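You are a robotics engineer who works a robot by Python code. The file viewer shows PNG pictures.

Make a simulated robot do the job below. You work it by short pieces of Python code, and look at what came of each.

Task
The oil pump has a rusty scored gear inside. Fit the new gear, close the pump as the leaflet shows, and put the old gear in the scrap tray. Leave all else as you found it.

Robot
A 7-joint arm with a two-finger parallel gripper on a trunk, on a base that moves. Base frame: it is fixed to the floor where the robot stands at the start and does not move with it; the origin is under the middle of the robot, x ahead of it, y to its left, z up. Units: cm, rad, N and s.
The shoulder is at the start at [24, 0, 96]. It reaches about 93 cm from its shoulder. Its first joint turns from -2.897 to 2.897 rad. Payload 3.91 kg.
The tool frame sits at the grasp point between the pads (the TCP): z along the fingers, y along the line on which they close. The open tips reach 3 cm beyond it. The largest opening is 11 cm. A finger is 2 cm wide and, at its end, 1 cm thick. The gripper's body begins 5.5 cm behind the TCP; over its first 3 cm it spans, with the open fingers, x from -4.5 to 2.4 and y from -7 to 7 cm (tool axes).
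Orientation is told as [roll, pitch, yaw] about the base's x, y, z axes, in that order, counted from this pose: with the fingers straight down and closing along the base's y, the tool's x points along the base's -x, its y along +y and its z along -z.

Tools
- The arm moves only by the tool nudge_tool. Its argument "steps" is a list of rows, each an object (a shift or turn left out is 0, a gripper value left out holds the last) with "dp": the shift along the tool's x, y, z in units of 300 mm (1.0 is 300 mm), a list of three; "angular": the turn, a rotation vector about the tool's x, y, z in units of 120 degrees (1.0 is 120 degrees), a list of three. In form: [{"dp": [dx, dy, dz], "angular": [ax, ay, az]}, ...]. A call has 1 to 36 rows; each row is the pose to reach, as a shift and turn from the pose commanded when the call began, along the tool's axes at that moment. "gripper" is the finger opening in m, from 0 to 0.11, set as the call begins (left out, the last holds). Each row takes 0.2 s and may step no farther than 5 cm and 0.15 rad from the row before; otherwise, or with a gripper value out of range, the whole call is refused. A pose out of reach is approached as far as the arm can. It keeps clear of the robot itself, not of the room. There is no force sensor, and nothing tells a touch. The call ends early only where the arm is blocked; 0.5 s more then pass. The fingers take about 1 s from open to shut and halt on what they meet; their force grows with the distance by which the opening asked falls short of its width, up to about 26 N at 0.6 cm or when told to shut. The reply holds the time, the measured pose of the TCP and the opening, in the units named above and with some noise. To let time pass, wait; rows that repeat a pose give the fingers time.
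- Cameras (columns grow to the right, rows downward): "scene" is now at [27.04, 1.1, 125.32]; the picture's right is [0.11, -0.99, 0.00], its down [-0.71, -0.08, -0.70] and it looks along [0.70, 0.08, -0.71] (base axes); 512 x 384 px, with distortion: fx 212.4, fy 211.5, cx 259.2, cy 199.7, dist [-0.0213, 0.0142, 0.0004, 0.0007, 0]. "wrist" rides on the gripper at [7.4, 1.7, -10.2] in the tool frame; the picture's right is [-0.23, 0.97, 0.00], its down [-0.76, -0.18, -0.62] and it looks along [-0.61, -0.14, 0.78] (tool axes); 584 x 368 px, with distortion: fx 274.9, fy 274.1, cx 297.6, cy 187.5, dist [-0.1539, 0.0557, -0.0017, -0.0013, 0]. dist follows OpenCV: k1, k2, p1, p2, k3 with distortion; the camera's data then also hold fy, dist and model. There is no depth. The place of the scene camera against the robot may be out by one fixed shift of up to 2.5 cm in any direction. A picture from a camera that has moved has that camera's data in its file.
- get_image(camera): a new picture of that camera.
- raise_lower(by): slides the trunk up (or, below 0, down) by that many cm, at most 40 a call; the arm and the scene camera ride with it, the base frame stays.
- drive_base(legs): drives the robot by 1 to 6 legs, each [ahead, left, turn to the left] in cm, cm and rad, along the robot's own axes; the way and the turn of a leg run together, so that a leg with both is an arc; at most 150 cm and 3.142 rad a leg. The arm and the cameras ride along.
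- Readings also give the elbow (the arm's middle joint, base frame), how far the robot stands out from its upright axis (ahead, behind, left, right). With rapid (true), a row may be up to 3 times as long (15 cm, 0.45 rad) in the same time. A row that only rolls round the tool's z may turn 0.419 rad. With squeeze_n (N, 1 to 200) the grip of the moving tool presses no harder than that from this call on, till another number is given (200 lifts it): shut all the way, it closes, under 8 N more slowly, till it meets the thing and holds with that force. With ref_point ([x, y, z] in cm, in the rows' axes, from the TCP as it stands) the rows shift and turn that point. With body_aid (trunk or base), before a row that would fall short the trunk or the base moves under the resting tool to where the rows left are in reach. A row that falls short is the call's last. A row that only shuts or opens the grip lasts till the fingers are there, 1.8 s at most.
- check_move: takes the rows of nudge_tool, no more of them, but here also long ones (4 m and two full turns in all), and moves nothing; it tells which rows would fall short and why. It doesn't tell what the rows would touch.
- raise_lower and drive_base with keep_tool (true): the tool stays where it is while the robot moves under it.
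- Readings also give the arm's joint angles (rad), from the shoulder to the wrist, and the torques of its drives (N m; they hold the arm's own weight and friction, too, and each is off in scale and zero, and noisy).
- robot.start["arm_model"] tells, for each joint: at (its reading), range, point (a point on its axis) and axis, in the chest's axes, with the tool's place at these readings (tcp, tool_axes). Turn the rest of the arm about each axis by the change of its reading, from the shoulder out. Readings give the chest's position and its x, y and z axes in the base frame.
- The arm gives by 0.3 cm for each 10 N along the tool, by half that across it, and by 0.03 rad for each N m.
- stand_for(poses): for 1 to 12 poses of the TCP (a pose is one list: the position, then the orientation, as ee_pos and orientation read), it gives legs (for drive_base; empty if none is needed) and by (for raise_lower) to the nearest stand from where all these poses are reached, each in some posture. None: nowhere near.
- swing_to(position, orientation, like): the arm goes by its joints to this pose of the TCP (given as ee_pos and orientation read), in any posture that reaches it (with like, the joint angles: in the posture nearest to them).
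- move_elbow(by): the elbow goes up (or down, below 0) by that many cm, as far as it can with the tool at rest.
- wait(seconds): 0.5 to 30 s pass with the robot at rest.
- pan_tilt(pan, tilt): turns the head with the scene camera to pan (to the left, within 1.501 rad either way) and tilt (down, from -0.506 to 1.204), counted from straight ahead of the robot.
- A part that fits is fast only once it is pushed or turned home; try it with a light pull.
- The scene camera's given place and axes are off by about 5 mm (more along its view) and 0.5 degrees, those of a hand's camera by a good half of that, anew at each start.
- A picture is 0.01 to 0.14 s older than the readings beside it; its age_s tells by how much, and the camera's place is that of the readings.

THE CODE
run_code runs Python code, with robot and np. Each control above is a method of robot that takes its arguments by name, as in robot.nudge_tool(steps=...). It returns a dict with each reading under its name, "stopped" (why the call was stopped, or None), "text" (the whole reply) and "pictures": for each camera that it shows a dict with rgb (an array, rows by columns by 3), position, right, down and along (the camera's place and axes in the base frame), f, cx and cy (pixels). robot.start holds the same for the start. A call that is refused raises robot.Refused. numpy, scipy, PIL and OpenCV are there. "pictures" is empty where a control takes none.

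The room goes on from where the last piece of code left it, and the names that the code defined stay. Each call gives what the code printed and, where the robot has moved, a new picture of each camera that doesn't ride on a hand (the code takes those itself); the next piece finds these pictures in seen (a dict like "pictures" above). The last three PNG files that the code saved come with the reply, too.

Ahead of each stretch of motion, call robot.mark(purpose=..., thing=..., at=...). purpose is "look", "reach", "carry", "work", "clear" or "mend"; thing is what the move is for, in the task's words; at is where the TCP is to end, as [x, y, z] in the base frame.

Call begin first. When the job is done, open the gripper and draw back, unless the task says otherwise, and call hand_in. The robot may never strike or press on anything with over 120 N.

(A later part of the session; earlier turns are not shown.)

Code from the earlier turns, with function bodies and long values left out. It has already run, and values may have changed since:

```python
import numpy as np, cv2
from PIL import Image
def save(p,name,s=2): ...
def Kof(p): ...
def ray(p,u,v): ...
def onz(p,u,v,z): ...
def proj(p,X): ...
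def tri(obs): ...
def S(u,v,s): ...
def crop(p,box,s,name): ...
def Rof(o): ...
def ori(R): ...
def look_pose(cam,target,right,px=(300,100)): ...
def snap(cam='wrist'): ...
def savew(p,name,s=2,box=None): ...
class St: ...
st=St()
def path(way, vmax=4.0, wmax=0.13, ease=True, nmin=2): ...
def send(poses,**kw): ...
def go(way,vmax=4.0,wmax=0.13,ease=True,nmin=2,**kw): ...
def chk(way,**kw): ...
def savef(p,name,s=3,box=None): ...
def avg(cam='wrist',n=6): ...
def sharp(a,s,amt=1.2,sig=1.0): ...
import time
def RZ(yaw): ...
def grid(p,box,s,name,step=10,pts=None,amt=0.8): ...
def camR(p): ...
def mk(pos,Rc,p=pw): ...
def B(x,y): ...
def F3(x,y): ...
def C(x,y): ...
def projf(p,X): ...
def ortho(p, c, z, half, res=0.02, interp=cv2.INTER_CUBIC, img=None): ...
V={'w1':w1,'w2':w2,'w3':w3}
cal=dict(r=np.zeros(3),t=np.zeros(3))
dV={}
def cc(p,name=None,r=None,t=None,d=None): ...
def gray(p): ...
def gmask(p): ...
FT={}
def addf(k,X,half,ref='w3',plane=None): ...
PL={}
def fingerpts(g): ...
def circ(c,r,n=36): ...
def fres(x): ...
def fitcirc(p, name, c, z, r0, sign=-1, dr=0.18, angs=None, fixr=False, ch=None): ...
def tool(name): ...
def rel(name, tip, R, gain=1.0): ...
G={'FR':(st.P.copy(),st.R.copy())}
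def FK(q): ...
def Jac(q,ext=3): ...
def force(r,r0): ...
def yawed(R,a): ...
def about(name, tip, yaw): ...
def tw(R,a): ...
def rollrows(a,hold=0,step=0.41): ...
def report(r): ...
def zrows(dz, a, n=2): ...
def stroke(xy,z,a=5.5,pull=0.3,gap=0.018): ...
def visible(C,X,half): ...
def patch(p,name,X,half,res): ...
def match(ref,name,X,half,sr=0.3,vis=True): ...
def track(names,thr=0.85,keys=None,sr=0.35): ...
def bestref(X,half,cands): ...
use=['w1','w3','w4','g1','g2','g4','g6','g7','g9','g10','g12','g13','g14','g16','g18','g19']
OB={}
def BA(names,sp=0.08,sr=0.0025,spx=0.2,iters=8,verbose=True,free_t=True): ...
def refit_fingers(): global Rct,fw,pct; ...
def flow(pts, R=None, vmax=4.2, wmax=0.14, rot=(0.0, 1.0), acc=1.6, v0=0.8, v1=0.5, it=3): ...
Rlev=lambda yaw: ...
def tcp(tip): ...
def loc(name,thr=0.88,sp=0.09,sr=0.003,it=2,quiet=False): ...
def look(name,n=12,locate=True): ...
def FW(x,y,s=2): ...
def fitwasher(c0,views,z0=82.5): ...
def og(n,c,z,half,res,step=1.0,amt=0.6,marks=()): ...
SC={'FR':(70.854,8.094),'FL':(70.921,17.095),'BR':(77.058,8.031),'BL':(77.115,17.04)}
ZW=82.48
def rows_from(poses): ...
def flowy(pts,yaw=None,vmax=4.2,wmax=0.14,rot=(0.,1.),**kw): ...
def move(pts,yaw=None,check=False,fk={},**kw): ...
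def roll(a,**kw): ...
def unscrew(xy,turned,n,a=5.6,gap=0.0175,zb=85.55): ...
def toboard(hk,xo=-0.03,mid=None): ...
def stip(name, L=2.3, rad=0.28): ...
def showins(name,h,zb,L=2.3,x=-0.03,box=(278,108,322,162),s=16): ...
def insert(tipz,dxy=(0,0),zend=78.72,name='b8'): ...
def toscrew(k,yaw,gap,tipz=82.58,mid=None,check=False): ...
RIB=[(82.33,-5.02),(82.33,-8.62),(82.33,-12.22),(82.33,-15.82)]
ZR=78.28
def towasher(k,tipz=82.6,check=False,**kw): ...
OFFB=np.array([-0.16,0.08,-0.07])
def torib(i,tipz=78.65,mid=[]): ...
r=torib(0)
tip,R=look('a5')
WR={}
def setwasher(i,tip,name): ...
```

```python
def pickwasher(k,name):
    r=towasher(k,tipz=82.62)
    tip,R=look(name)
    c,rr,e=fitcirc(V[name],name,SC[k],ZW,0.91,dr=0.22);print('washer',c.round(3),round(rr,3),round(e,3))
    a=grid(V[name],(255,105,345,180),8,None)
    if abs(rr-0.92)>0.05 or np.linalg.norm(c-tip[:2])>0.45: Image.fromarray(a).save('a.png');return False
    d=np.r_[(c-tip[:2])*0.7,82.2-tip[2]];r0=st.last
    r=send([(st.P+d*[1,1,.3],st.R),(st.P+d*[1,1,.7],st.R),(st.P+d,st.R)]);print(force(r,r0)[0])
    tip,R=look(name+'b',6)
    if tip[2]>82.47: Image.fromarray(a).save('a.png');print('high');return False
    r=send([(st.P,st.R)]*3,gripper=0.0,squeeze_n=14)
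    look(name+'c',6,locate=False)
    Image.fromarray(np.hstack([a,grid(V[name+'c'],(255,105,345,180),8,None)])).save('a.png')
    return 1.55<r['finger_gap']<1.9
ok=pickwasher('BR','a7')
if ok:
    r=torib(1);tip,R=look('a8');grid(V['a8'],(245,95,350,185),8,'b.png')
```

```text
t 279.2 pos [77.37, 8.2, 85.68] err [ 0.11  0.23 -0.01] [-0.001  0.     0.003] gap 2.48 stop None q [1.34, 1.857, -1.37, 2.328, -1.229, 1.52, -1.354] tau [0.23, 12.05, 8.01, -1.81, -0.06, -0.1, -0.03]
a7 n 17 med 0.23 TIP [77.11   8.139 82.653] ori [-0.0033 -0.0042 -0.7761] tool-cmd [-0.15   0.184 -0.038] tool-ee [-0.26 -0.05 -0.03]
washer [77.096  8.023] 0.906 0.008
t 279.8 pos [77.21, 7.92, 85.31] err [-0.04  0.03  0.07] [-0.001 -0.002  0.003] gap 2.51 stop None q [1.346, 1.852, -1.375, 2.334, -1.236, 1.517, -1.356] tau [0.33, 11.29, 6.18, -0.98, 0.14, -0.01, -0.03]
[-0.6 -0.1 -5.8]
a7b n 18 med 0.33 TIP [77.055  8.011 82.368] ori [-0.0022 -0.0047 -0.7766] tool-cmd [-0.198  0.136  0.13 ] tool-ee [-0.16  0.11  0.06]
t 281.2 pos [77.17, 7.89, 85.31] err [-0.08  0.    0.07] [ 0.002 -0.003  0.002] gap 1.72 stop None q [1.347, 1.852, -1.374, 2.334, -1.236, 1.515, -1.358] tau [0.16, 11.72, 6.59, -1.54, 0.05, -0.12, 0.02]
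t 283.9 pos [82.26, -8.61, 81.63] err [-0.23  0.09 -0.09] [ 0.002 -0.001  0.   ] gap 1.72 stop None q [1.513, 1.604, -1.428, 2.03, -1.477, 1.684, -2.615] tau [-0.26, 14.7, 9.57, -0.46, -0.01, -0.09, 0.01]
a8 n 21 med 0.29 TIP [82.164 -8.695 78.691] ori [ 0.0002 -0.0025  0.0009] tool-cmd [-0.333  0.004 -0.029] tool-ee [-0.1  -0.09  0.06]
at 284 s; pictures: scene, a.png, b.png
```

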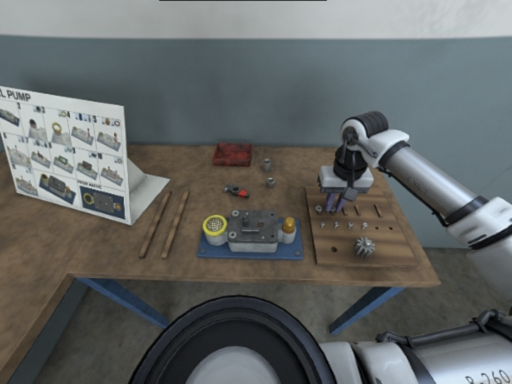

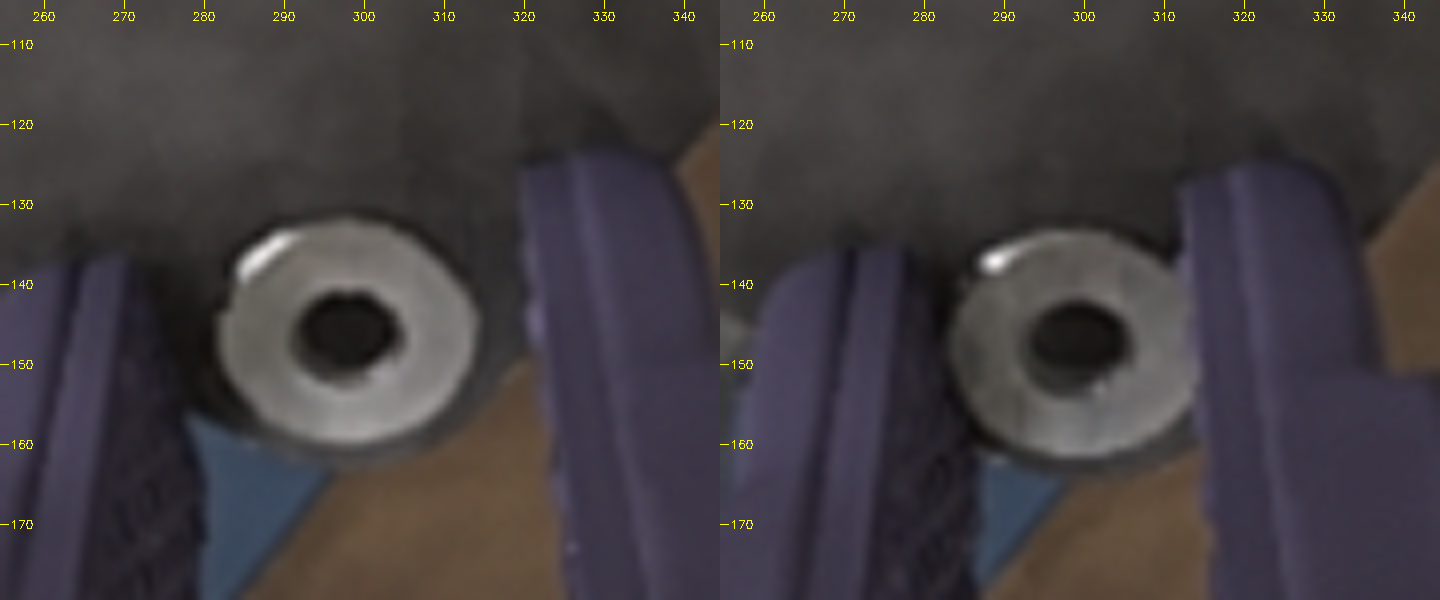

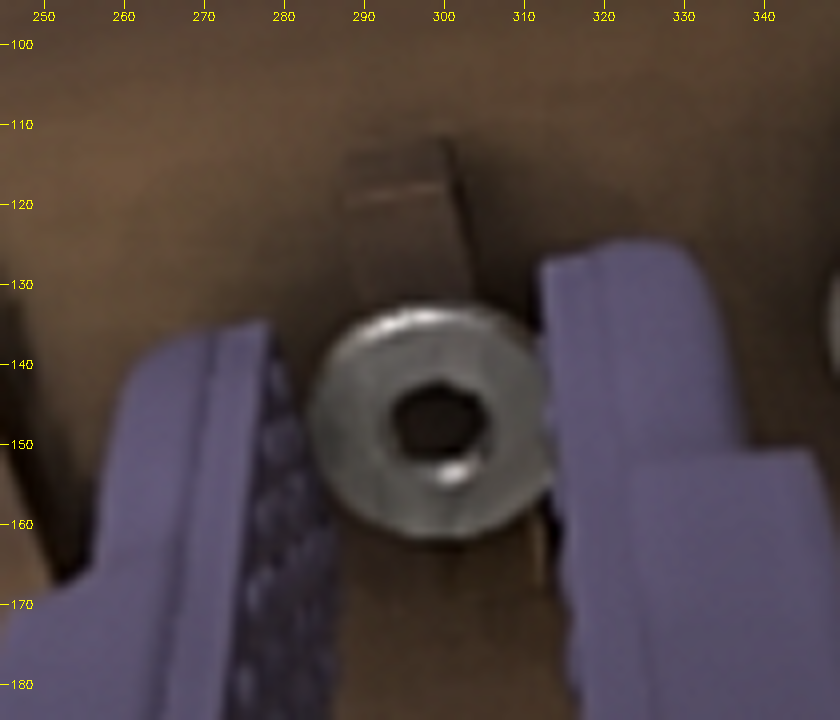

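```python
Image.fromarray(setwasher(1,tip,'a9')).save('c.png')
ok=pickwasher('BL','a10')
if ok:
    r=torib(2,mid=[[78.5,9,90.8]]);tip,R=look('a11');grid(V['a11'],(245,95,350,185),8,'b.png')
```

```text
t 284.7 pos [82.31, -8.55, 81.41] err [-0.18  0.07  0.05] [ 0.002 -0.001  0.   ] gap 1.72 stop None q [1.51, 1.602, -1.433, 2.03, -1.482, 1.681, -2.613] tau [-0.09, 14.86, 8.83, -0.6, -0.08, -0.2, -0.01]
[ 0.1 -0.7 -1.4]
t 285.8 pos [82.33, -8.44, 81.31] err [-0.16  0.18 -0.05] [ 0.002 -0.001  0.   ] gap 2.7 stop None q [1.51, 1.6, -1.435, 2.032, -1.484, 1.679, -2.611] tau [0.18, 15.42, 9.74, -0.42, 0.04, -0.01, -0.06]
a9 n 18 med 0.25 TIP [82.243 -8.555 78.312] ori [-0.0002 -0.0025  0.0009] tool-cmd [-0.255  0.07  -0.047] tool-ee [-0.09 -0.11  0.  ]
washer [82.29511642 -8.55357168] 0.9304115251360728 0.013208641924922215
t 288.7 pos [77.31, 16.94, 85.69] err [-0.   -0.04  0.  ] [ 0.002 -0.002 -0.001] gap 2.49 stop None q [1.051, 1.765, -1.333, 2.323, -1.269, 1.609, -2.618] tau [0.59, 12.35, 8.52, -1.73, -0.06, -0.09, -0.01]
a10 n 38 med 0.2 TIP [77.155 17.045 82.672] ori [-2.800e-03  1.000e-04  7.795e-01] tool-cmd [-0.166  0.071 -0.018] tool-ee [-0.16  0.11 -0.02]
washer [77.119 17.057] 0.909 0.013
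t 289.5 pos [77.26, 17.07, 85.34] err [-0.03  0.08  0.12] [-0.001 -0.002 -0.002] gap 2.47 stop None q [1.051, 1.761, -1.34, 2.328, -1.278, 1.606, -2.615] tau [0.42, 11.69, 6.15, -1.59, 0.06, -0.05, -0.03]
[ 1.   0.  -7.5]
a10b n 37 med 0.24 TIP [77.089 17.056 82.39 ] ori [-0.0032 -0.0014  0.7787] tool-cmd [-0.21   0.071  0.172] tool-ee [-0.18 -0.01  0.05]
t 290.9 pos [77.23, 17.09, 85.34] err [-0.06  0.1   0.12] [ 0.004 -0.001 -0.002] gap 1.71 stop None q [1.051, 1.759, -1.34, 2.327, -1.276, 1.606, -2.615] tau [0.35, 12.32, 7.57, -1.81, -0.06, -0.03, -0.05]
t 293.8 pos [82.4, -12.28, 81.39] err [-0.09  0.02 -0.33] [ 0.002 -0.004 -0.002] gap 1.7 stop None q [1.553, 1.614, -1.442, 1.967, -1.48, 1.67, -2.717] tau [0.59, 15.62, 10.26, -0.1, 0.02, -0.13, -0.01]
a11 n 12 med 0.19 TIP [ 82.257 -12.264  78.566] ori [ 0.0008 -0.003  -0.0002] tool-cmd [-0.241  0.033 -0.154] tool-ee [-0.15  0.01  0.18]
at 294 s; pictures: scene, c.png, a.png, b.png
```

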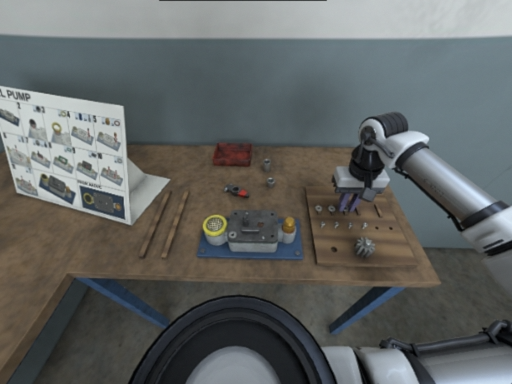

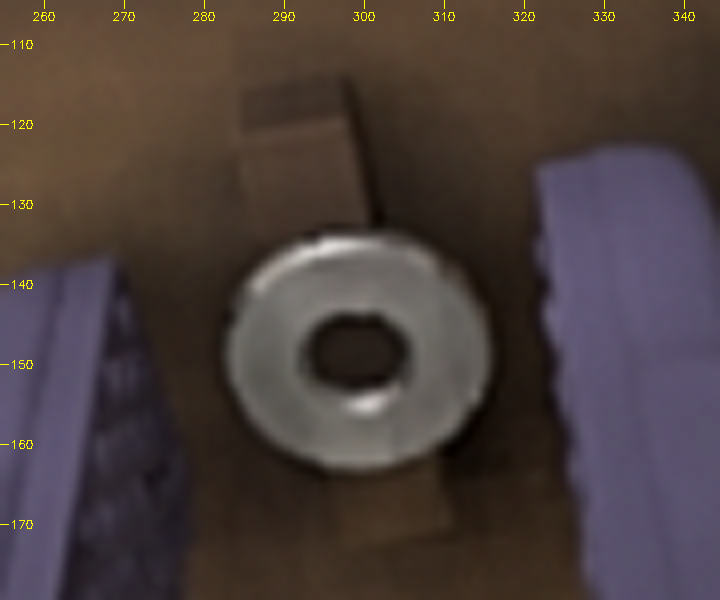

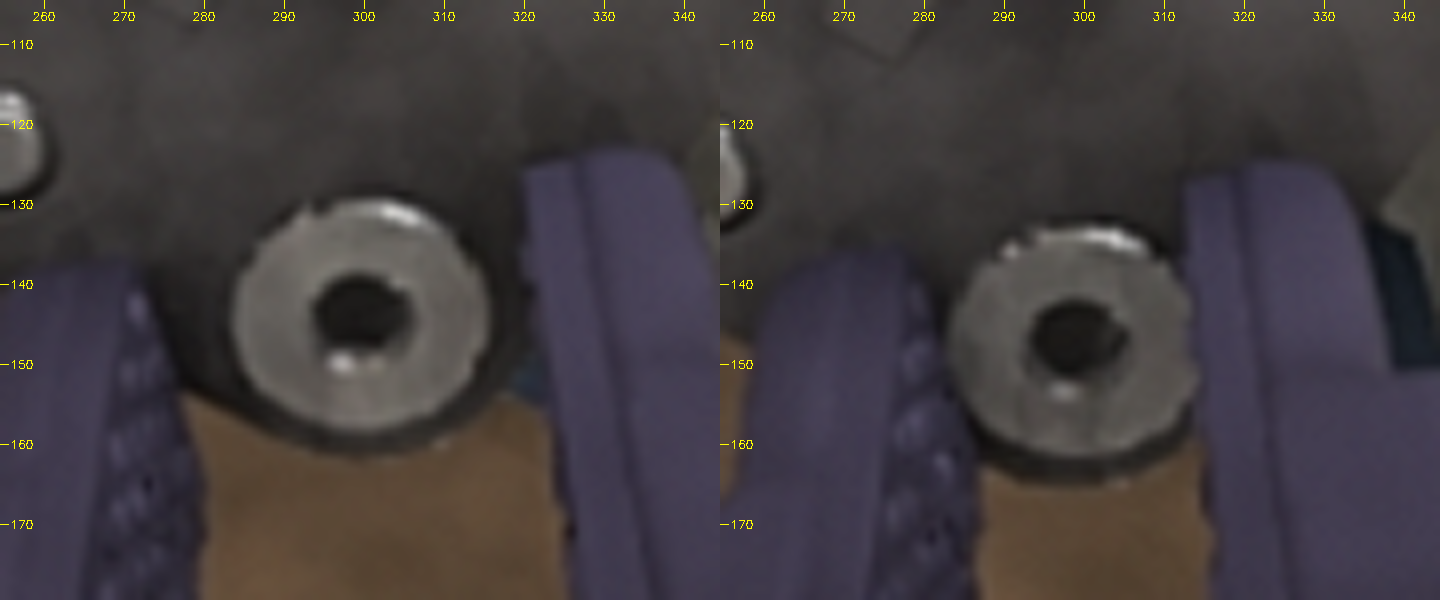

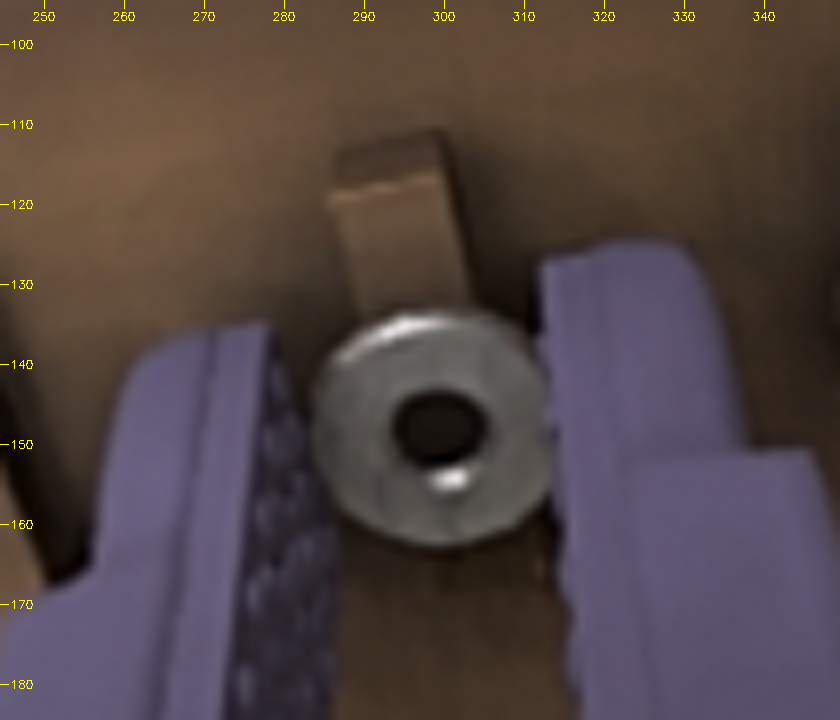

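```python
Image.fromarray(setwasher(2,tip,'a12')).save('c.png')
ok=pickwasher('FL','a13')
if ok:
    r=torib(3,mid=[[73.5,9,91.0]]);tip,R=look('a14');grid(V['a14'],(245,95,350,185),8,'b.png')
```

```text
t 294.5 pos [82.32, -12.26, 81.37] err [-0.17  0.04 -0.11] [ 0.002 -0.004 -0.002] gap 1.7 stop None q [1.553, 1.613, -1.443, 1.967, -1.484, 1.669, -2.717] tau [0.06, 15.67, 9.93, -0.27, 0.02, 0.02, 0.0]
[ 0.6  0.2 -0.7]
t 295.6 pos [82.32, -12.26, 81.37] err [-0.17  0.04 -0.11] [ 0.004 -0.004 -0.002] gap 2.68 stop None q [1.553, 1.613, -1.443, 1.967, -1.484, 1.669, -2.717] tau [0.17, 15.85, 9.66, -0.35, 0.03, -0.03, 0.03]
a12 n 12 med 0.14 TIP [ 82.26  -12.269  78.428] ori [ 0.0012 -0.0042  0.0002] tool-cmd [-0.243  0.028 -0.056] tool-ee [-0.07 -0.01  0.06]
washer [ 82.36222007 -12.26801115] 0.9308006500561414 0.011999355285027546
t 298.8 pos [71.03, 17.0, 85.73] err [-0.09 -0.04  0.04] [0.004 0.001 0.002] gap 2.49 stop None q [1.154, 1.869, -1.29, 2.503, -1.169, 1.494, -0.984] tau [0.95, 10.89, 7.44, -3.12, 0.09, 0.03, -0.05]
a13 n 10 med 0.39 TIP [70.892 17.061 82.738] ori [-0.0024  0.0019 -0.7765] tool-cmd [-0.22   0.027  0.048] tool-ee [-0.13  0.06  0.01]
washer [70.916 17.119] 0.911 0.016
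t 299.6 pos [70.99, 17.04, 85.28] err [-0.15 -0.04  0.13] [ 0.005 -0.002 -0.   ] gap 2.53 stop None q [1.15, 1.866, -1.302, 2.506, -1.182, 1.487, -0.979] tau [-0.41, 11.07, 4.87, -1.93, -0.09, -0.24, 0.09]
[  0.7   2.  -10.3]
a13b n 10 med 0.27 TIP [70.889 17.12  82.398] ori [ 1.000e-04  2.000e-04 -7.774e-01] tool-cmd [-0.249  0.043  0.246] tool-ee [-0.1   0.08  0.12]
t 301.0 pos [70.98, 17.04, 85.28] err [-0.16 -0.04  0.13] [ 0.004 -0.003  0.   ] gap 1.69 stop None q [1.15, 1.868, -1.302, 2.508, -1.182, 1.487, -0.977] tau [0.09, 10.61, 5.58, -1.85, -0.01, -0.18, 0.01]
t 304.5 pos [82.38, -15.94, 81.55] err [-0.11 -0.04 -0.17] [ 0.004  0.005 -0.002] gap 1.67 stop None q [1.576, 1.641, -1.461, 1.885, -1.468, 1.656, -2.82] tau [0.33, 16.33, 10.33, -0.55, 0.02, 0.0, 0.0]
a14 n 4 med 0.07 TIP [ 82.358 -15.854  78.669] ori [ 0.0001  0.003  -0.0009] tool-cmd [-0.123  0.046 -0.051] tool-ee [-0.01  0.09  0.12]
at 304 s; pictures: scene, c.png, a.png, b.png
```

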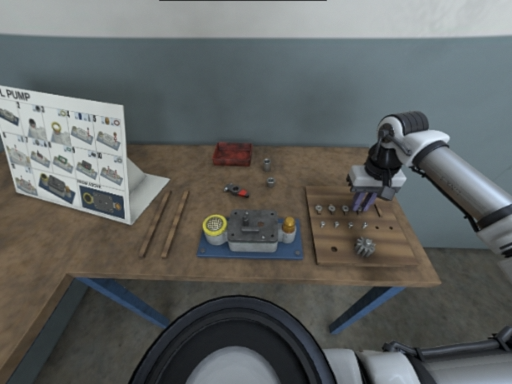

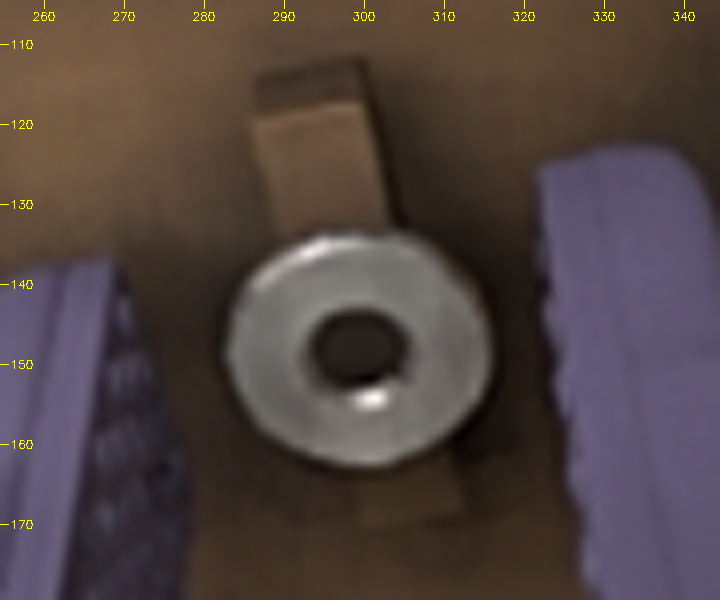

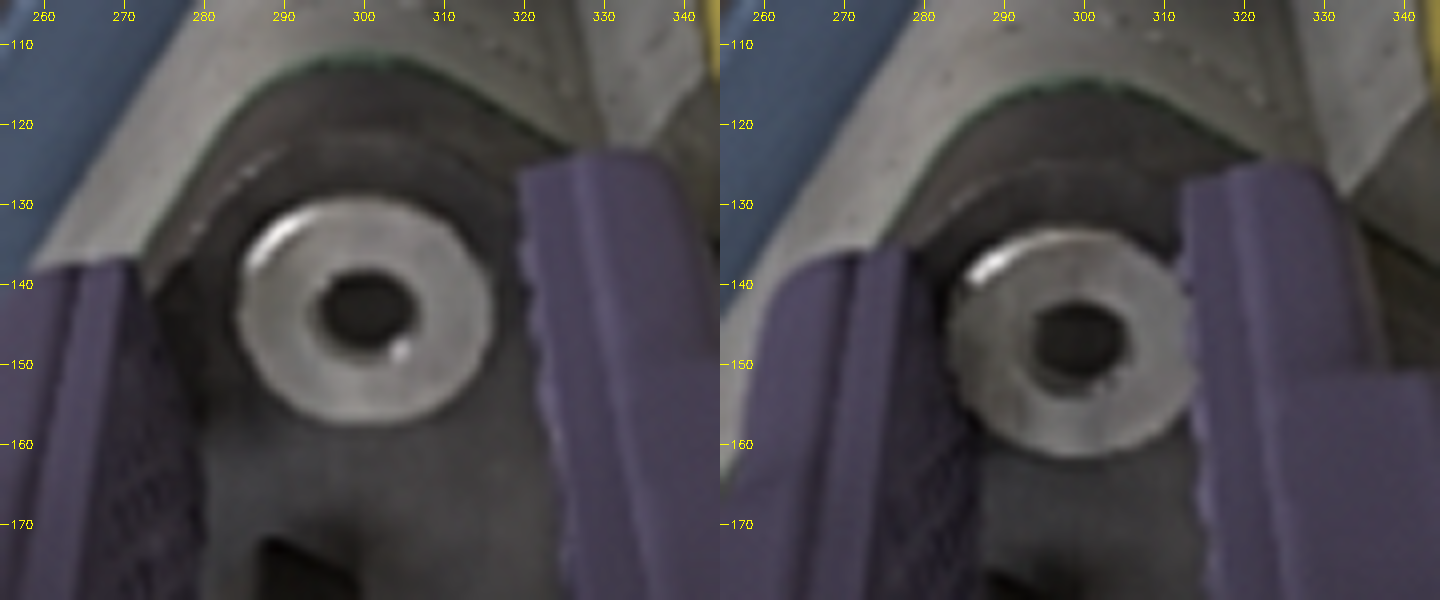

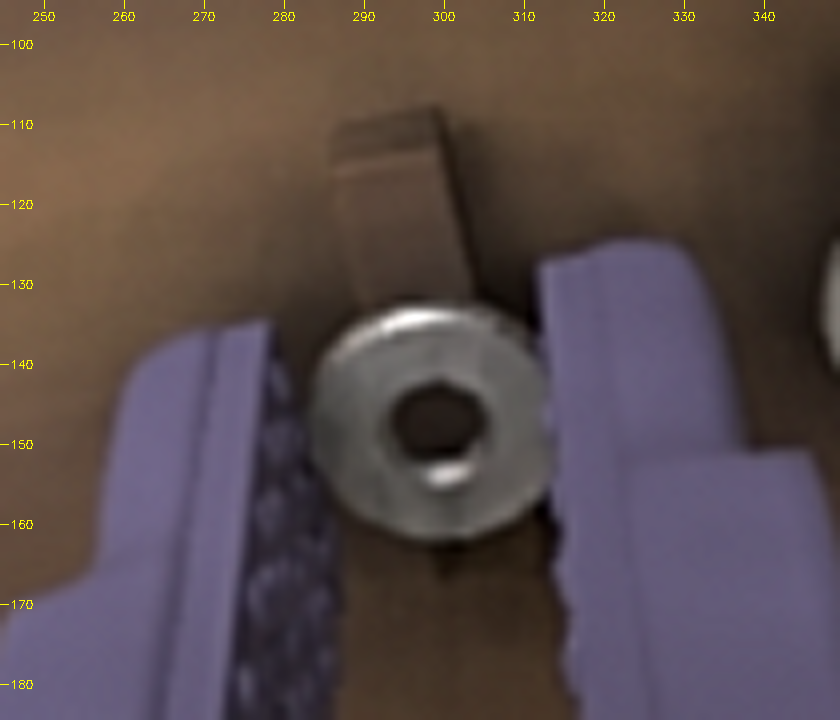

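```python
Image.fromarray(setwasher(3,tip,'a15')).save('c.png')
def onplane(p,u,v,n,d):
    r_=ray(p,u,v);n=np.array(n,float);return p['position']+r_*(d-n@p['position'])/(n@r_)
# side view of the cover's front face
def side(n,x,y0,y1,z0,z1,res=0.01):
    q=cc(V[n],n);ys=np.arange(y1,y0,-res);zs=np.arange(z1,z0,-res)
    Z,Y=np.meshgrid(zs,ys,indexing='ij');uv=projf(q,np.stack([x-0.009*(12.565-Y),Y,Z],-1)).astype(np.float32)
    im=cv2.remap(V[n]['rgb'],uv[...,0],uv[...,1],cv2.INTER_CUBIC)
    for z in np.arange(np.ceil(z0*2)/2,z1,.5):
        Y_=int((z1-z)/res);cv2.line(im,(0,Y_),(12,Y_),(255,255,0),1);cv2.putText(im,f'{z:g}',(14,Y_+4),0,.4,(255,255,0),1)
    return im
Image.fromarray(np.vstack([side(n,69.64,9,16,80,83) for n in('w4','g12','a1')])).save('a.png')
Image.fromarray(np.hstack([og(n,(79,37),76.9,(13,10),0.04,step=2) for n in('w1','w3','a10')])).save('b.png')
```

```text
t 305.2 pos [82.44, -15.9, 81.35] err [-0.05  0.   -0.03] [ 0.002  0.003 -0.002] gap 1.67 stop None q [1.58, 1.637, -1.464, 1.888, -1.473, 1.653, -2.822] tau [0.83, 14.89, 8.58, 0.21, 0.04, 0.28, 0.0]
[-1.9  0.6 -4.1]
t 306.0 pos [82.37, -15.92, 81.26] err [-0.12 -0.02 -0.12] [ 0.002  0.003 -0.002] gap 2.47 stop None q [1.58, 1.637, -1.466, 1.888, -1.475, 1.651, -2.82] tau [0.37, 16.21, 10.23, -0.23, 0.09, -0.04, 0.0]
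a15 n 3 med 0.05 TIP [ 82.282 -15.906  78.322] ori [ 0.0003  0.0023 -0.0015] tool-cmd [-0.201 -0.007 -0.059] tool-ee [-0.08  0.01  0.06]
washer [ 82.34403281 -15.89227455] 0.927663116263082 0.011646597745763987
at 306 s; pictures: scene, c.png, a.png, b.png
```

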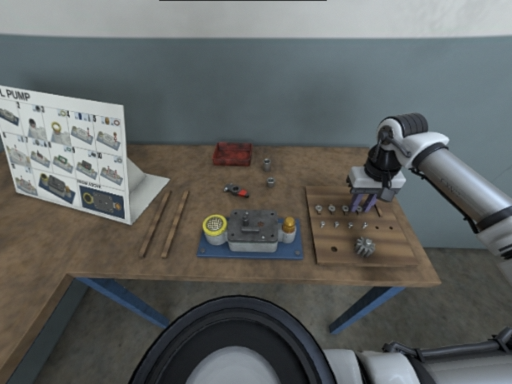

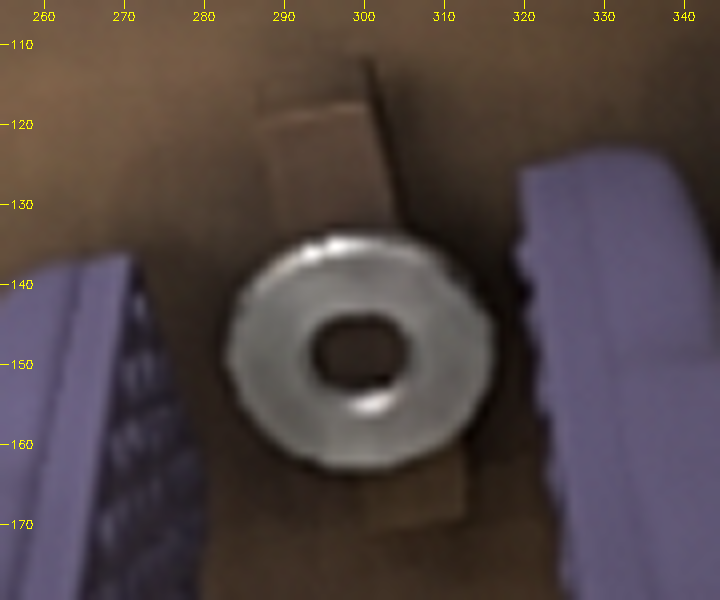

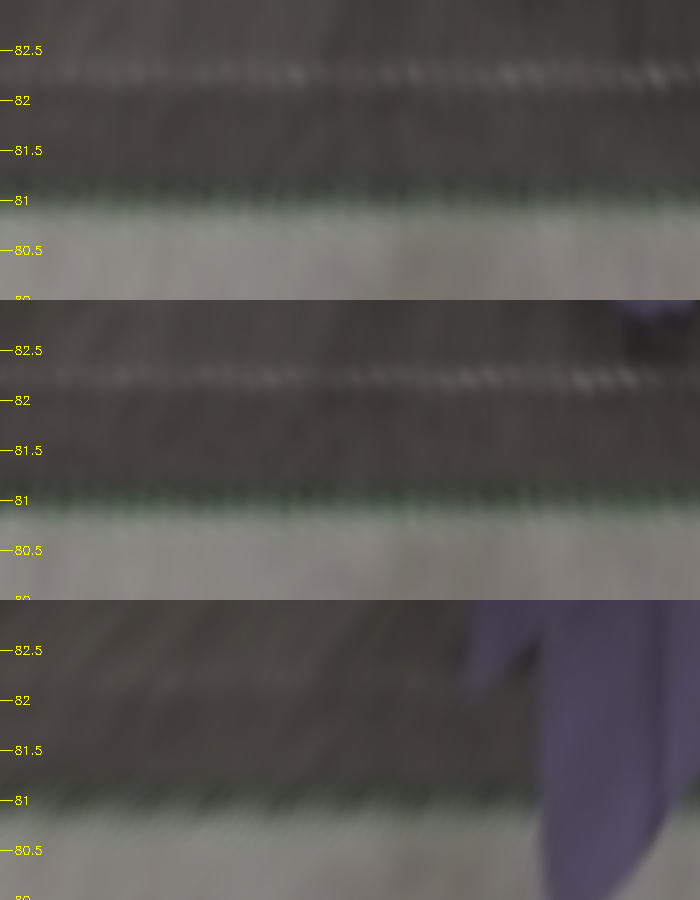

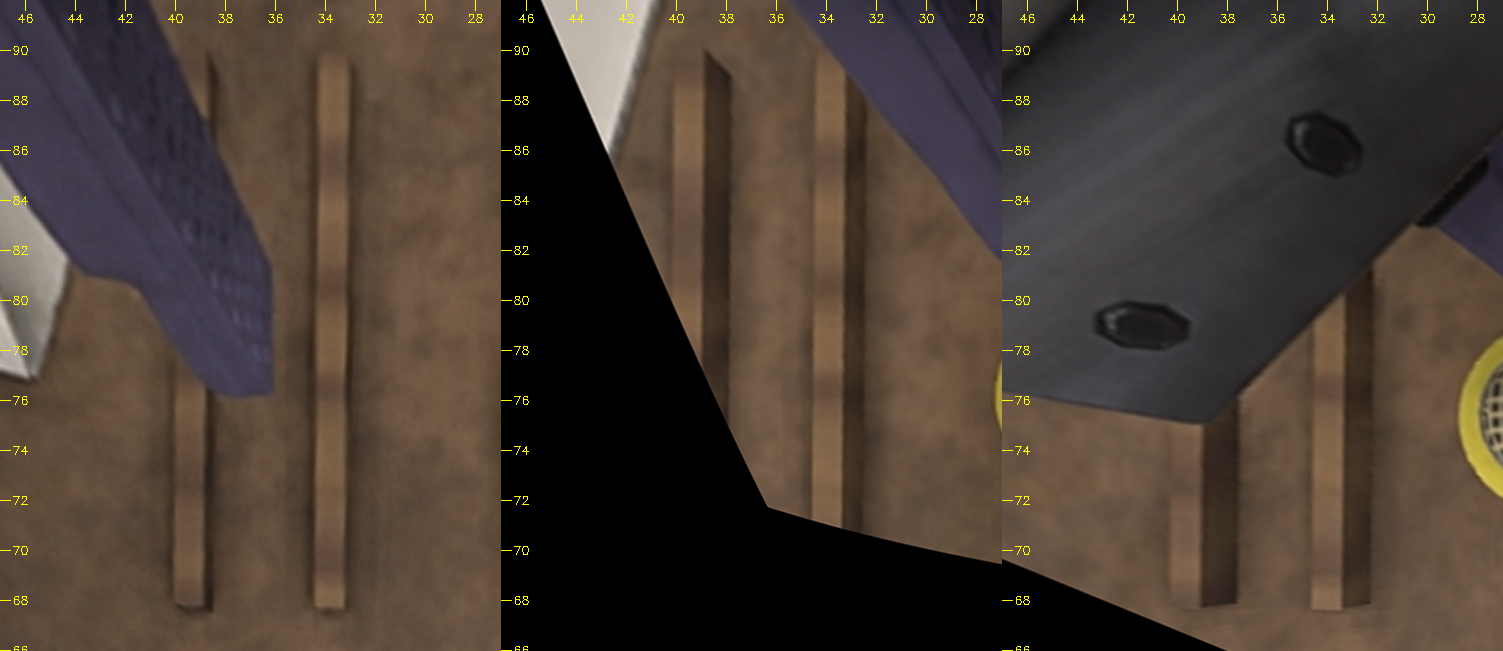

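```python
CC=np.mean([SC[k] for k in SC],0);YC=-np.pi/2-0.009;print(CC)
T=tcp([*CC,82.9])
r=move([st.P+[0,0,3.5]],fk=dict(v0=1.2,v1=2.0))
robot.mark(purpose='reach',thing='pump cover',at=[float(x) for x in T+[0,0,-1.5]])
pts=[st.P+[-0.5,2,5.5],[77,1,92.5],T+[0,0,6.5],T]
r=move(pts,YC,fk=dict(rot=(0.0,0.8),v0=1.5,v1=0.4,acc=1.3),gripper=0.102)
tip,R=look('c1')
savef(sharp(V['c1']['rgb'],1,.6),'w.png',3)
```

```text
[73.987 12.565]
t 307.0 pos [82.4, -15.89, 84.8] err [-0.09  0.01 -0.08] [ 0.002  0.003 -0.002] gap 2.47 stop None q [1.574, 1.681, -1.408, 1.871, -1.415, 1.693, -2.824] tau [-0.13, 16.72, 10.03, -0.89, 0.05, 0.06, -0.04]
t 310.7 pos [74.07, 12.52, 85.86] err [-0.12  0.02 -0.11] [-0.    -0.003  0.003] gap 10.24 stop None q [1.274, 1.88, -1.319, 2.426, -1.183, 1.499, -0.387] tau [0.48, 11.28, 7.46, -2.95, -0.03, -0.07, -0.01]
c1 n 16 med 0.27 TIP [73.971 12.554 82.937] ori [ 9.0000e-04 -3.7000e-03 -1.5755e+00] tool-cmd [-0.219  0.06  -0.033] tool-ee [-0.1   0.05  0.08]
at 311 s; pictures: scene, w.png
```

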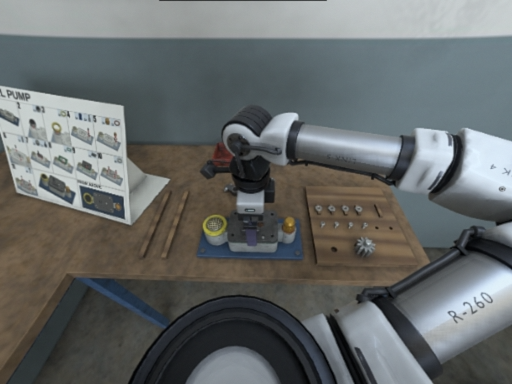

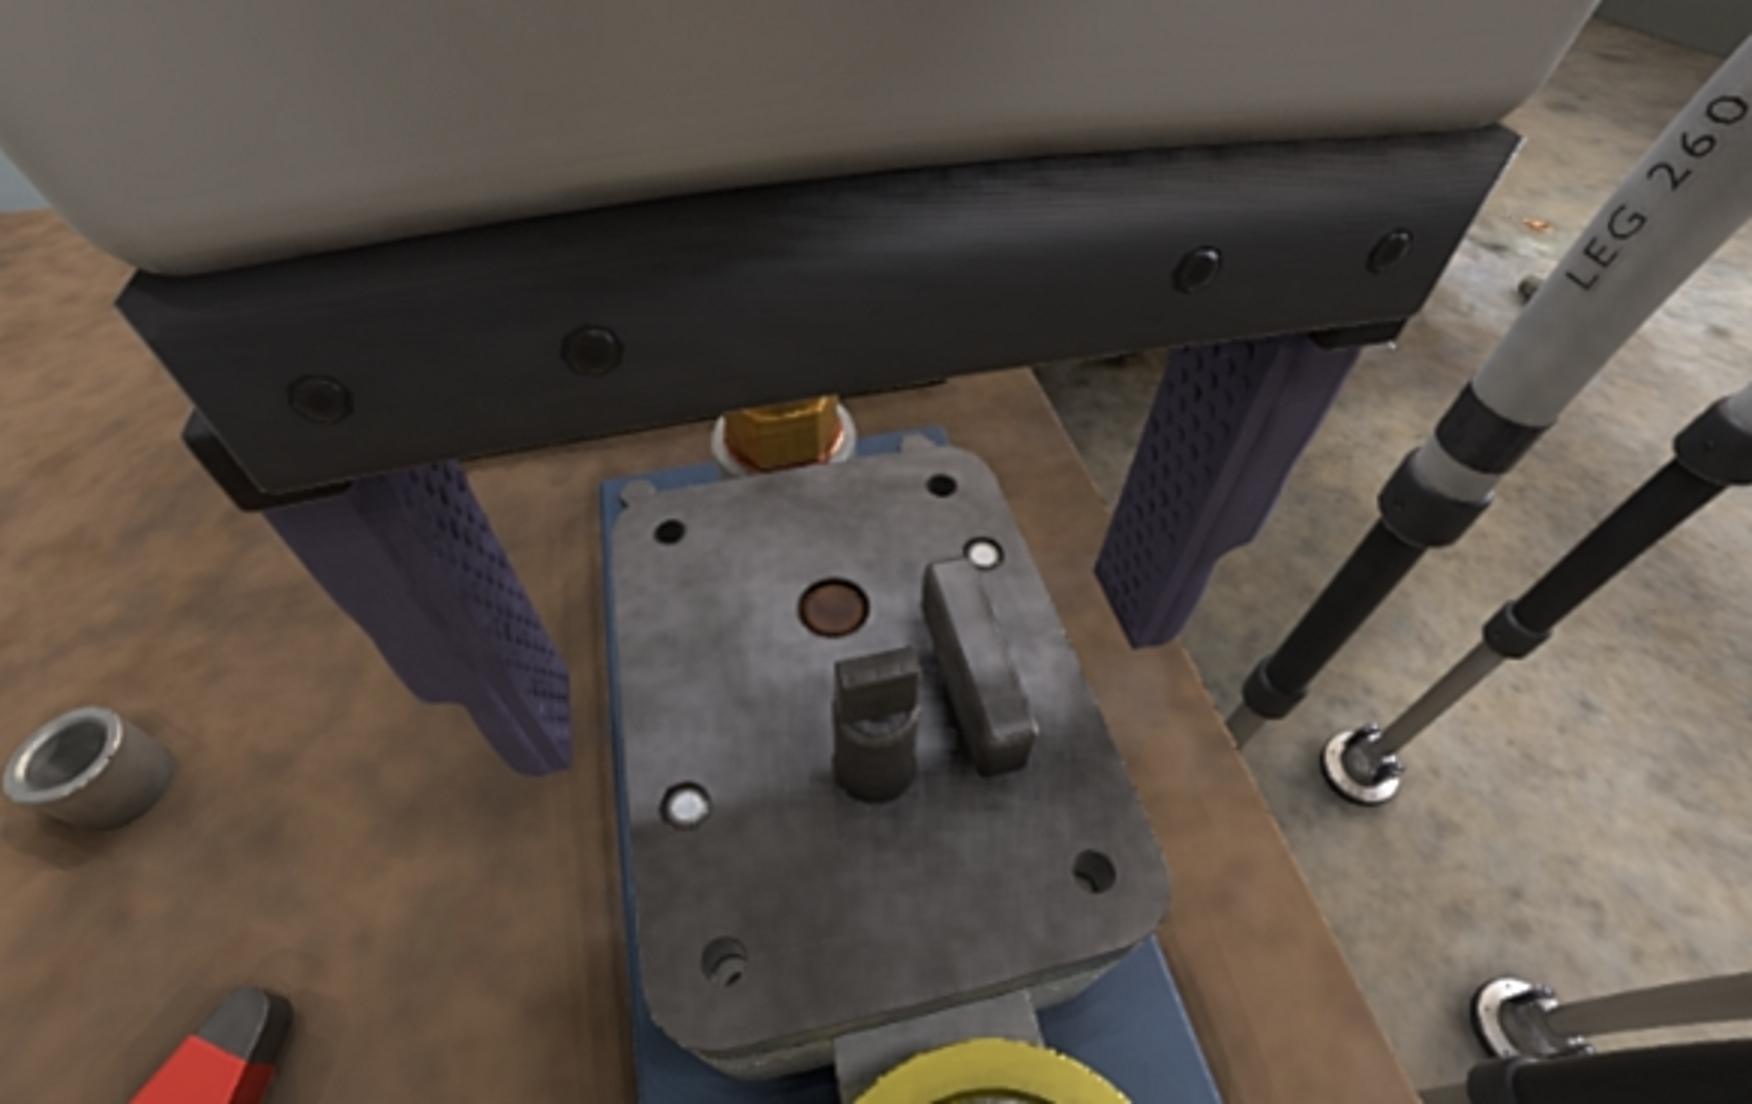

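```python
r=go([(st.P+[0.01,0,81.45-tip[2]],st.R)],vmax=0.7,ease=False)
tip,R=look('c2')
if 81.3<tip[2]<81.6:
    r=send([(st.P,st.R)]*3,gripper=0.0,squeeze_n=200)
    tip,R=look('c3',16)
    savef(sharp(V['c3']['rgb'],1,.6),'w.png',2)
    G['cover']=(st.P.copy(),st.R.copy())
```

```text
t 311.6 pos [74.09, 12.4, 84.48] err [-0.11 -0.1  -0.  ] [-0.    -0.003  0.003] gap 10.24 stop None q [1.269, 1.868, -1.361, 2.44, -1.223, 1.478, -0.379] tau [0.58, 11.44, 7.73, -2.36, 0.0, -0.1, -0.02]
c2 n 11 med 0.2 TIP [73.967 12.551 81.504] ori [-0.     -0.0038 -1.5762] tool-cmd [-0.229  0.058  0.021] tool-ee [-0.12  0.16  0.02]
t 312.8 pos [74.14, 12.41, 84.48] err [-0.06 -0.09 -0.  ] [ 0.    -0.001  0.003] gap 8.79 stop None q [1.267, 1.868, -1.363, 2.438, -1.225, 1.478, -0.379] tau [0.3, 11.58, 7.54, -2.2, 0.07, -0.02, -0.03]
c3 n 13 med 0.21 TIP [74.004 12.566 81.528] ori [-1.0000e-03 -2.8000e-03 -1.5762e+00] tool-cmd [-0.19   0.07   0.045] tool-ee [-0.13  0.16  0.05]
at 313 s; pictures: scene, w.png
```

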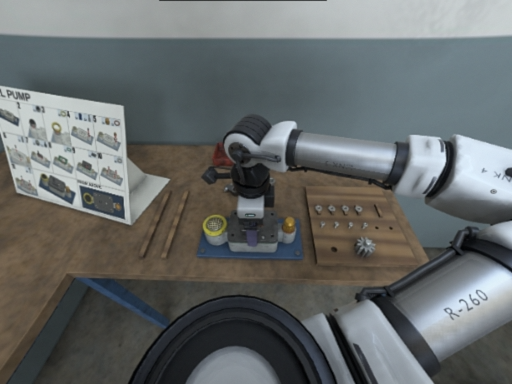

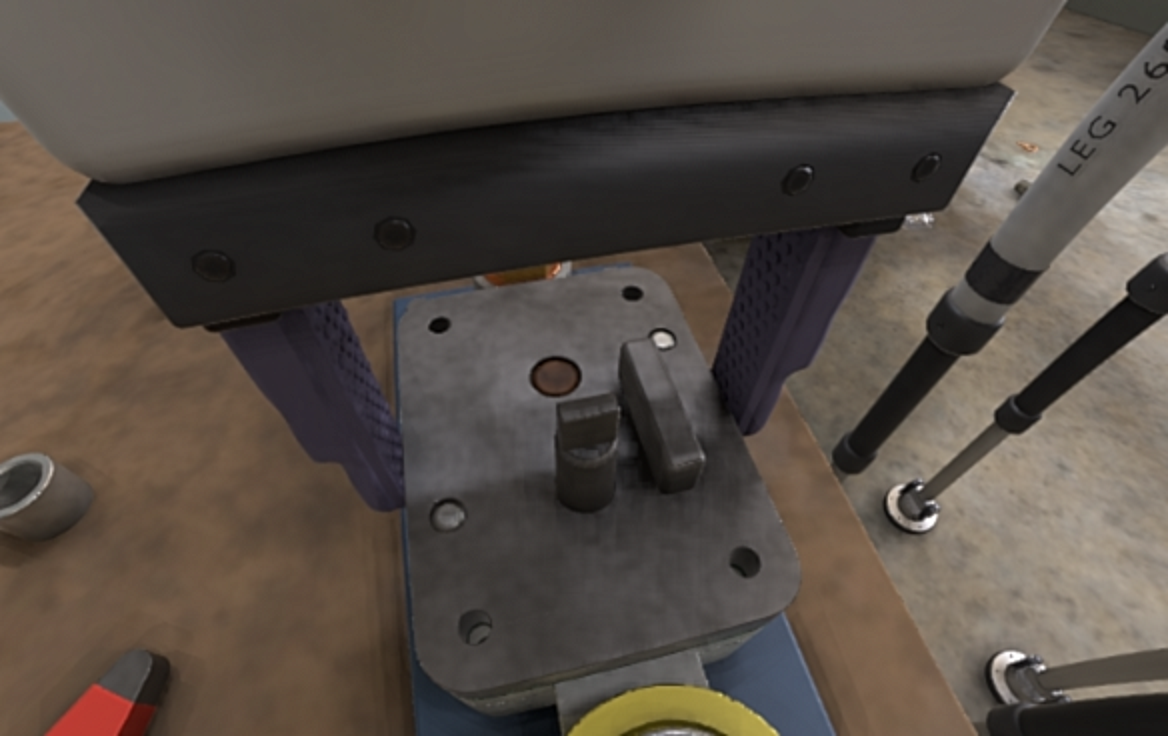

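```python
for k in('h0','h1','h2','h3'):FT[k].pop('dead')
old={k:f['X'].copy() for k,f in FT.items()}
for x in list(np.arange(80.6,96,1.9))+[65.6]:
    for y in np.arange(-3,22,1.9):
        X=np.array([x,y,PL['t']]);h=0.9
        n=bestref(X,h,['c3','c1'])
        if n: addf(f'tc{x:.1f}_{y:.1f}',X,h,n,'t')
newv=['c1','c2','c3','a1','a4','a7','a10','a13','r1','r2','r6','r8','r9','a5','a8','a11','b7','b10','b13']
for k in('h0','h1','h2','h3'):FT[k]['dead']=True
t0=time.time()
track(use+newv,0.92,keys=[k for k in FT if k.startswith('tc')],sr=0.25);track(newv,0.92,keys=[k for k in FT if not k.startswith('tc')],sr=0.25);print(time.time()-t0,len(FT),len(OB))
use2=use+newv
calsave=(dict(cal),{k:v.copy() for k,v in dV.items()},dict(PL))
BA(use2)
for k in('h1','h4','big','boltFL','boltFR','dowF'):print(k,FT[k]['X'].round(3),(FT[k]['X']-old[k]).round(3))
```

```text
17.572262048721313 140 1456
rot [-0.0073 -0.0028  0.0012] [0.0006 0.001  0.0012] t [-0.048 -0.168 -0.114] [0.022 0.155 0.194] {'b': np.float64(77.52), 'bo': np.float64(77.317), 'c': np.float64(82.287), 't': np.float64(75.941)} [0.25  0.249 0.248 0.249]
[('w1', 58, 0.18), ('w3', 60, 0.12), ('w4', 21, 0.1), ('g1', 22, 0.09), ('g2', 21, 0.09), ('g4', 42, 0.09), ('g6', 21, 0.1), ('g7', 19, 0.17), ('g9', 21, 0.08), ('g10', 46, 0.07), ('g12', 20, 0.08), ('g13', 57, 0.11), ('g14', 23, 0.09), ('g16', 36, 0.1), ('g18', 43, 0.08), ('g19', 68, 0.08), ('b1', 21, 0.09), ('c1', 41, 0.15), ('c2', 29, 0.09), ('c3', 36, 0.12), ('a1', 32, 0.09), ('a4', 39, 0.07), ('a7', 33, 0.13), ('a10', 59, 0.13), ('a13', 14, 0.18), ('r1', 56, 0.11), ('r2', 57, 0.1), ('r6', 50, 0.15), ('r8', 13, 0.14), ('r9', 40, 0.08), ('a5', 24, 0.17), ('a8', 24, 0.19), ('a11', 11, 0.13), ('b7', 18, 0.14), ('b10', 14, 0.1), ('b13', 6, 0.15)]
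h1 [76.75  -8.572 77.521] [-0.04  -0.011  0.036]
h4 [ 76.645 -19.356  77.522] [-0.052 -0.013  0.037]
big [70.259 -6.88  77.521] [-0.04   0.008  0.037]
boltFL [69.505 24.822 77.321] [ 0.011  0.005 -0.002]
boltFR [69.332  1.868 77.315] [-0.01  -0.013 -0.009]
dowF [70.563 10.176 82.228] [-0.02   0.007  0.053]
at 313 s; pictures: none, as the robot has not moved
```

```python
refit_fingers()
for k,vs in[('FR',['w1','w3','w4','g7']),('FL',['w1','w3','w4','g1','g4']),('BR',['w3','w4','g13']),('BL',['w1','w3','w4','g1'])]:
    X,e=fitwasher(SC[k],vs);print(k,X.round(3),(X[:2]-SC[k]).round(3));SC[k]=tuple(X[:2])
CH={}
for k in SC:
    out=[]
    for n in('c1','c2','c3'):
        c,r_,e=fitcirc(V[n],n,SC[k],PL['c'],0.33,sign=1,dr=0.14,ch=np.exp(gray(V[n])/80).astype(np.float32)*30);out.append(np.r_[c,r_])
    print('cover hole',k,np.round(out,3).tolist())
for n in('a2','a7b','a10b','a13b','c2','c3'): loc(n)
for k in list(FT):
    if k[0]=='c' or k in('dowF','dowB','idler'): FT[k]['dead']=True
robot.mark(purpose='carry',thing='pump cover',at=[74.2,36.4,80.6])
r0=st.last
r=go([(st.P+[0,0,0.7],st.R)],vmax=0.3,ease=False);print(force(r,r0))
tip,R=look('c4',12)
savef(sharp(V['c4']['rgb'],1,.6),'w.png',2)
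```

```text
pct [  7.529   1.715 -10.146   0.968   0.065] BA says [  7.608   1.699 -10.184]
FR [70.838  8.088 82.489] [-0.016 -0.006]
FL [70.916 17.088 82.505] [-0.005 -0.007]
BR [77.052  8.015 82.488] [-0.006 -0.016]
BL [77.11  17.027 82.514] [-0.005 -0.013]
cover hole FR [[70.861, 8.112, 0.34], [70.841, 8.104, 0.342], [70.836, 8.119, 0.341]]
cover hole FL [[70.946, 17.079, 0.359], [70.932, 17.095, 0.354], [70.94, 17.084, 0.359]]
cover hole BR [[77.042, 8.034, 0.34], [77.046, 8.028, 0.337], [77.038, 8.044, 0.335]]
cover hole BL [[77.123, 17.012, 0.378], [77.131, 17.028, 0.379], [77.13, 17.025, 0.379]]
a2 n 27 med 0.12 TIP [70.93   7.919 82.408] ori [-2.000e-04  1.800e-03  7.455e-01] tool-cmd [-0.24  -0.     0.298] tool-ee [-0.1  -0.09  0.07]
a7b n 38 med 0.15 TIP [77.04   8.006 82.41 ] ori [-0.0014 -0.0042 -0.7769] tool-cmd [-0.214  0.128  0.173] tool-ee [-0.18  0.1   0.1 ]
a10b n 64 med 0.17 TIP [77.097 17.037 82.421] ori [-3.30e-03 -2.00e-04  7.79e-01] tool-cmd [-0.201  0.055  0.204] tool-ee [-0.17 -0.03  0.08]
a13b n 15 med 0.27 TIP [70.884 17.116 82.417] ori [ 6.000e-04  5.000e-04 -7.768e-01] tool-cmd [-0.254  0.038  0.266] tool-ee [-0.11  0.07  0.14]
c2 n 31 med 0.09 TIP [73.971 12.552 81.525] ori [ 6.0000e-04 -5.0000e-03 -1.5758e+00] tool-cmd [-0.227  0.062  0.042] tool-ee [-0.12  0.17  0.04]
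c3 n 20 med 0.1 TIP [74.013 12.562 81.542] ori [ 0.     -0.0036 -1.5761] tool-cmd [-0.184  0.067  0.059] tool-ee [-0.13  0.16  0.06]
t 313.7 pos [74.04, 12.57, 84.91] err [-0.16  0.07 -0.27] [ 0.    -0.001  0.003] gap 8.79 stop None q [1.271, 1.871, -1.347, 2.435, -1.211, 1.485, -0.382] tau [0.37, 12.84, 9.77, -3.99, -0.11, -0.07, 0.06]
(array([ 1.5, -0.7,  8.4]), array([ 2.05,  0.54,  8.65, -0.38,  0.28, -0.17]))
c4 n 37 med 0.14 TIP [73.991 12.554 82.006] ori [ 6.0000e-04 -4.1000e-03 -1.5754e+00] tool-cmd [-0.208  0.061 -0.178] tool-ee [-0.05 -0.    0.1 ]
at 314 s; pictures: scene, w.png
```

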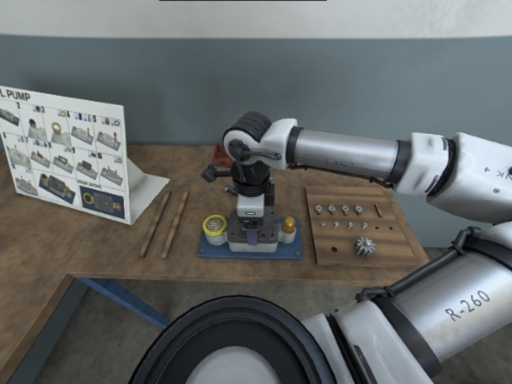

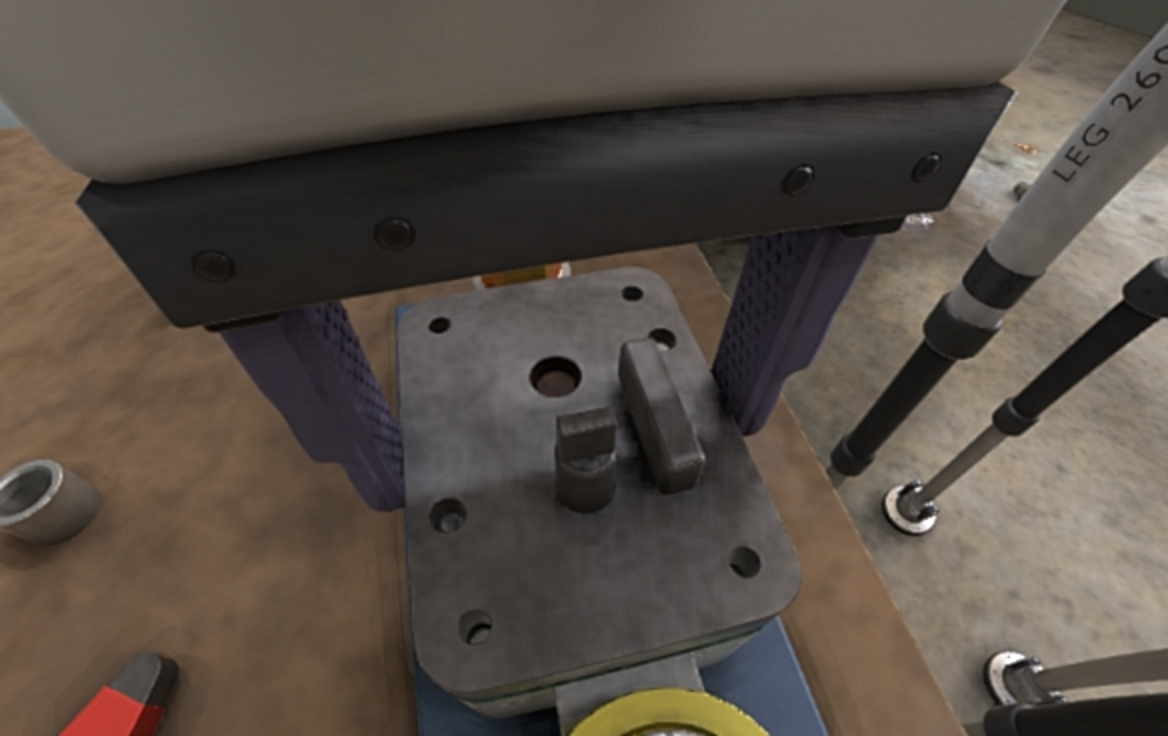

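```python
r=go([(st.P+[0.02,0,2.6],st.R)],vmax=0.6,ease=False);print(force(r,r0))
tip,R=look('c5',12)
savef(sharp(V['c5']['rgb'],1,.6),'w.png',2)
s=avg('scene',8);savew({'rgb':sharp(s['rgb'],1)},'a.png',8,(195,170,310,265))
```

```text
t 315.1 pos [74.14, 12.53, 87.61] err [-0.08  0.03 -0.17] [ 0.001 -0.003  0.003] gap 8.79 stop None q [1.281, 1.892, -1.269, 2.405, -1.138, 1.527, -0.4] tau [0.6, 12.5, 9.99, -5.19, -0.09, 0.22, -0.03]
(array([ 2.8, -1.4,  9.4]), array([ 4.34, -0.96, 11.  , -0.05,  0.97,  0.  ]))
c5 n 43 med 0.18 TIP [74.043 12.529 84.703] ori [ 1.4000e-03 -4.2000e-03 -1.5756e+00] tool-cmd [-0.178  0.037 -0.08 ] tool-ee [-0.1   0.01  0.09]
at 315 s; pictures: scene, w.png, a.png
```

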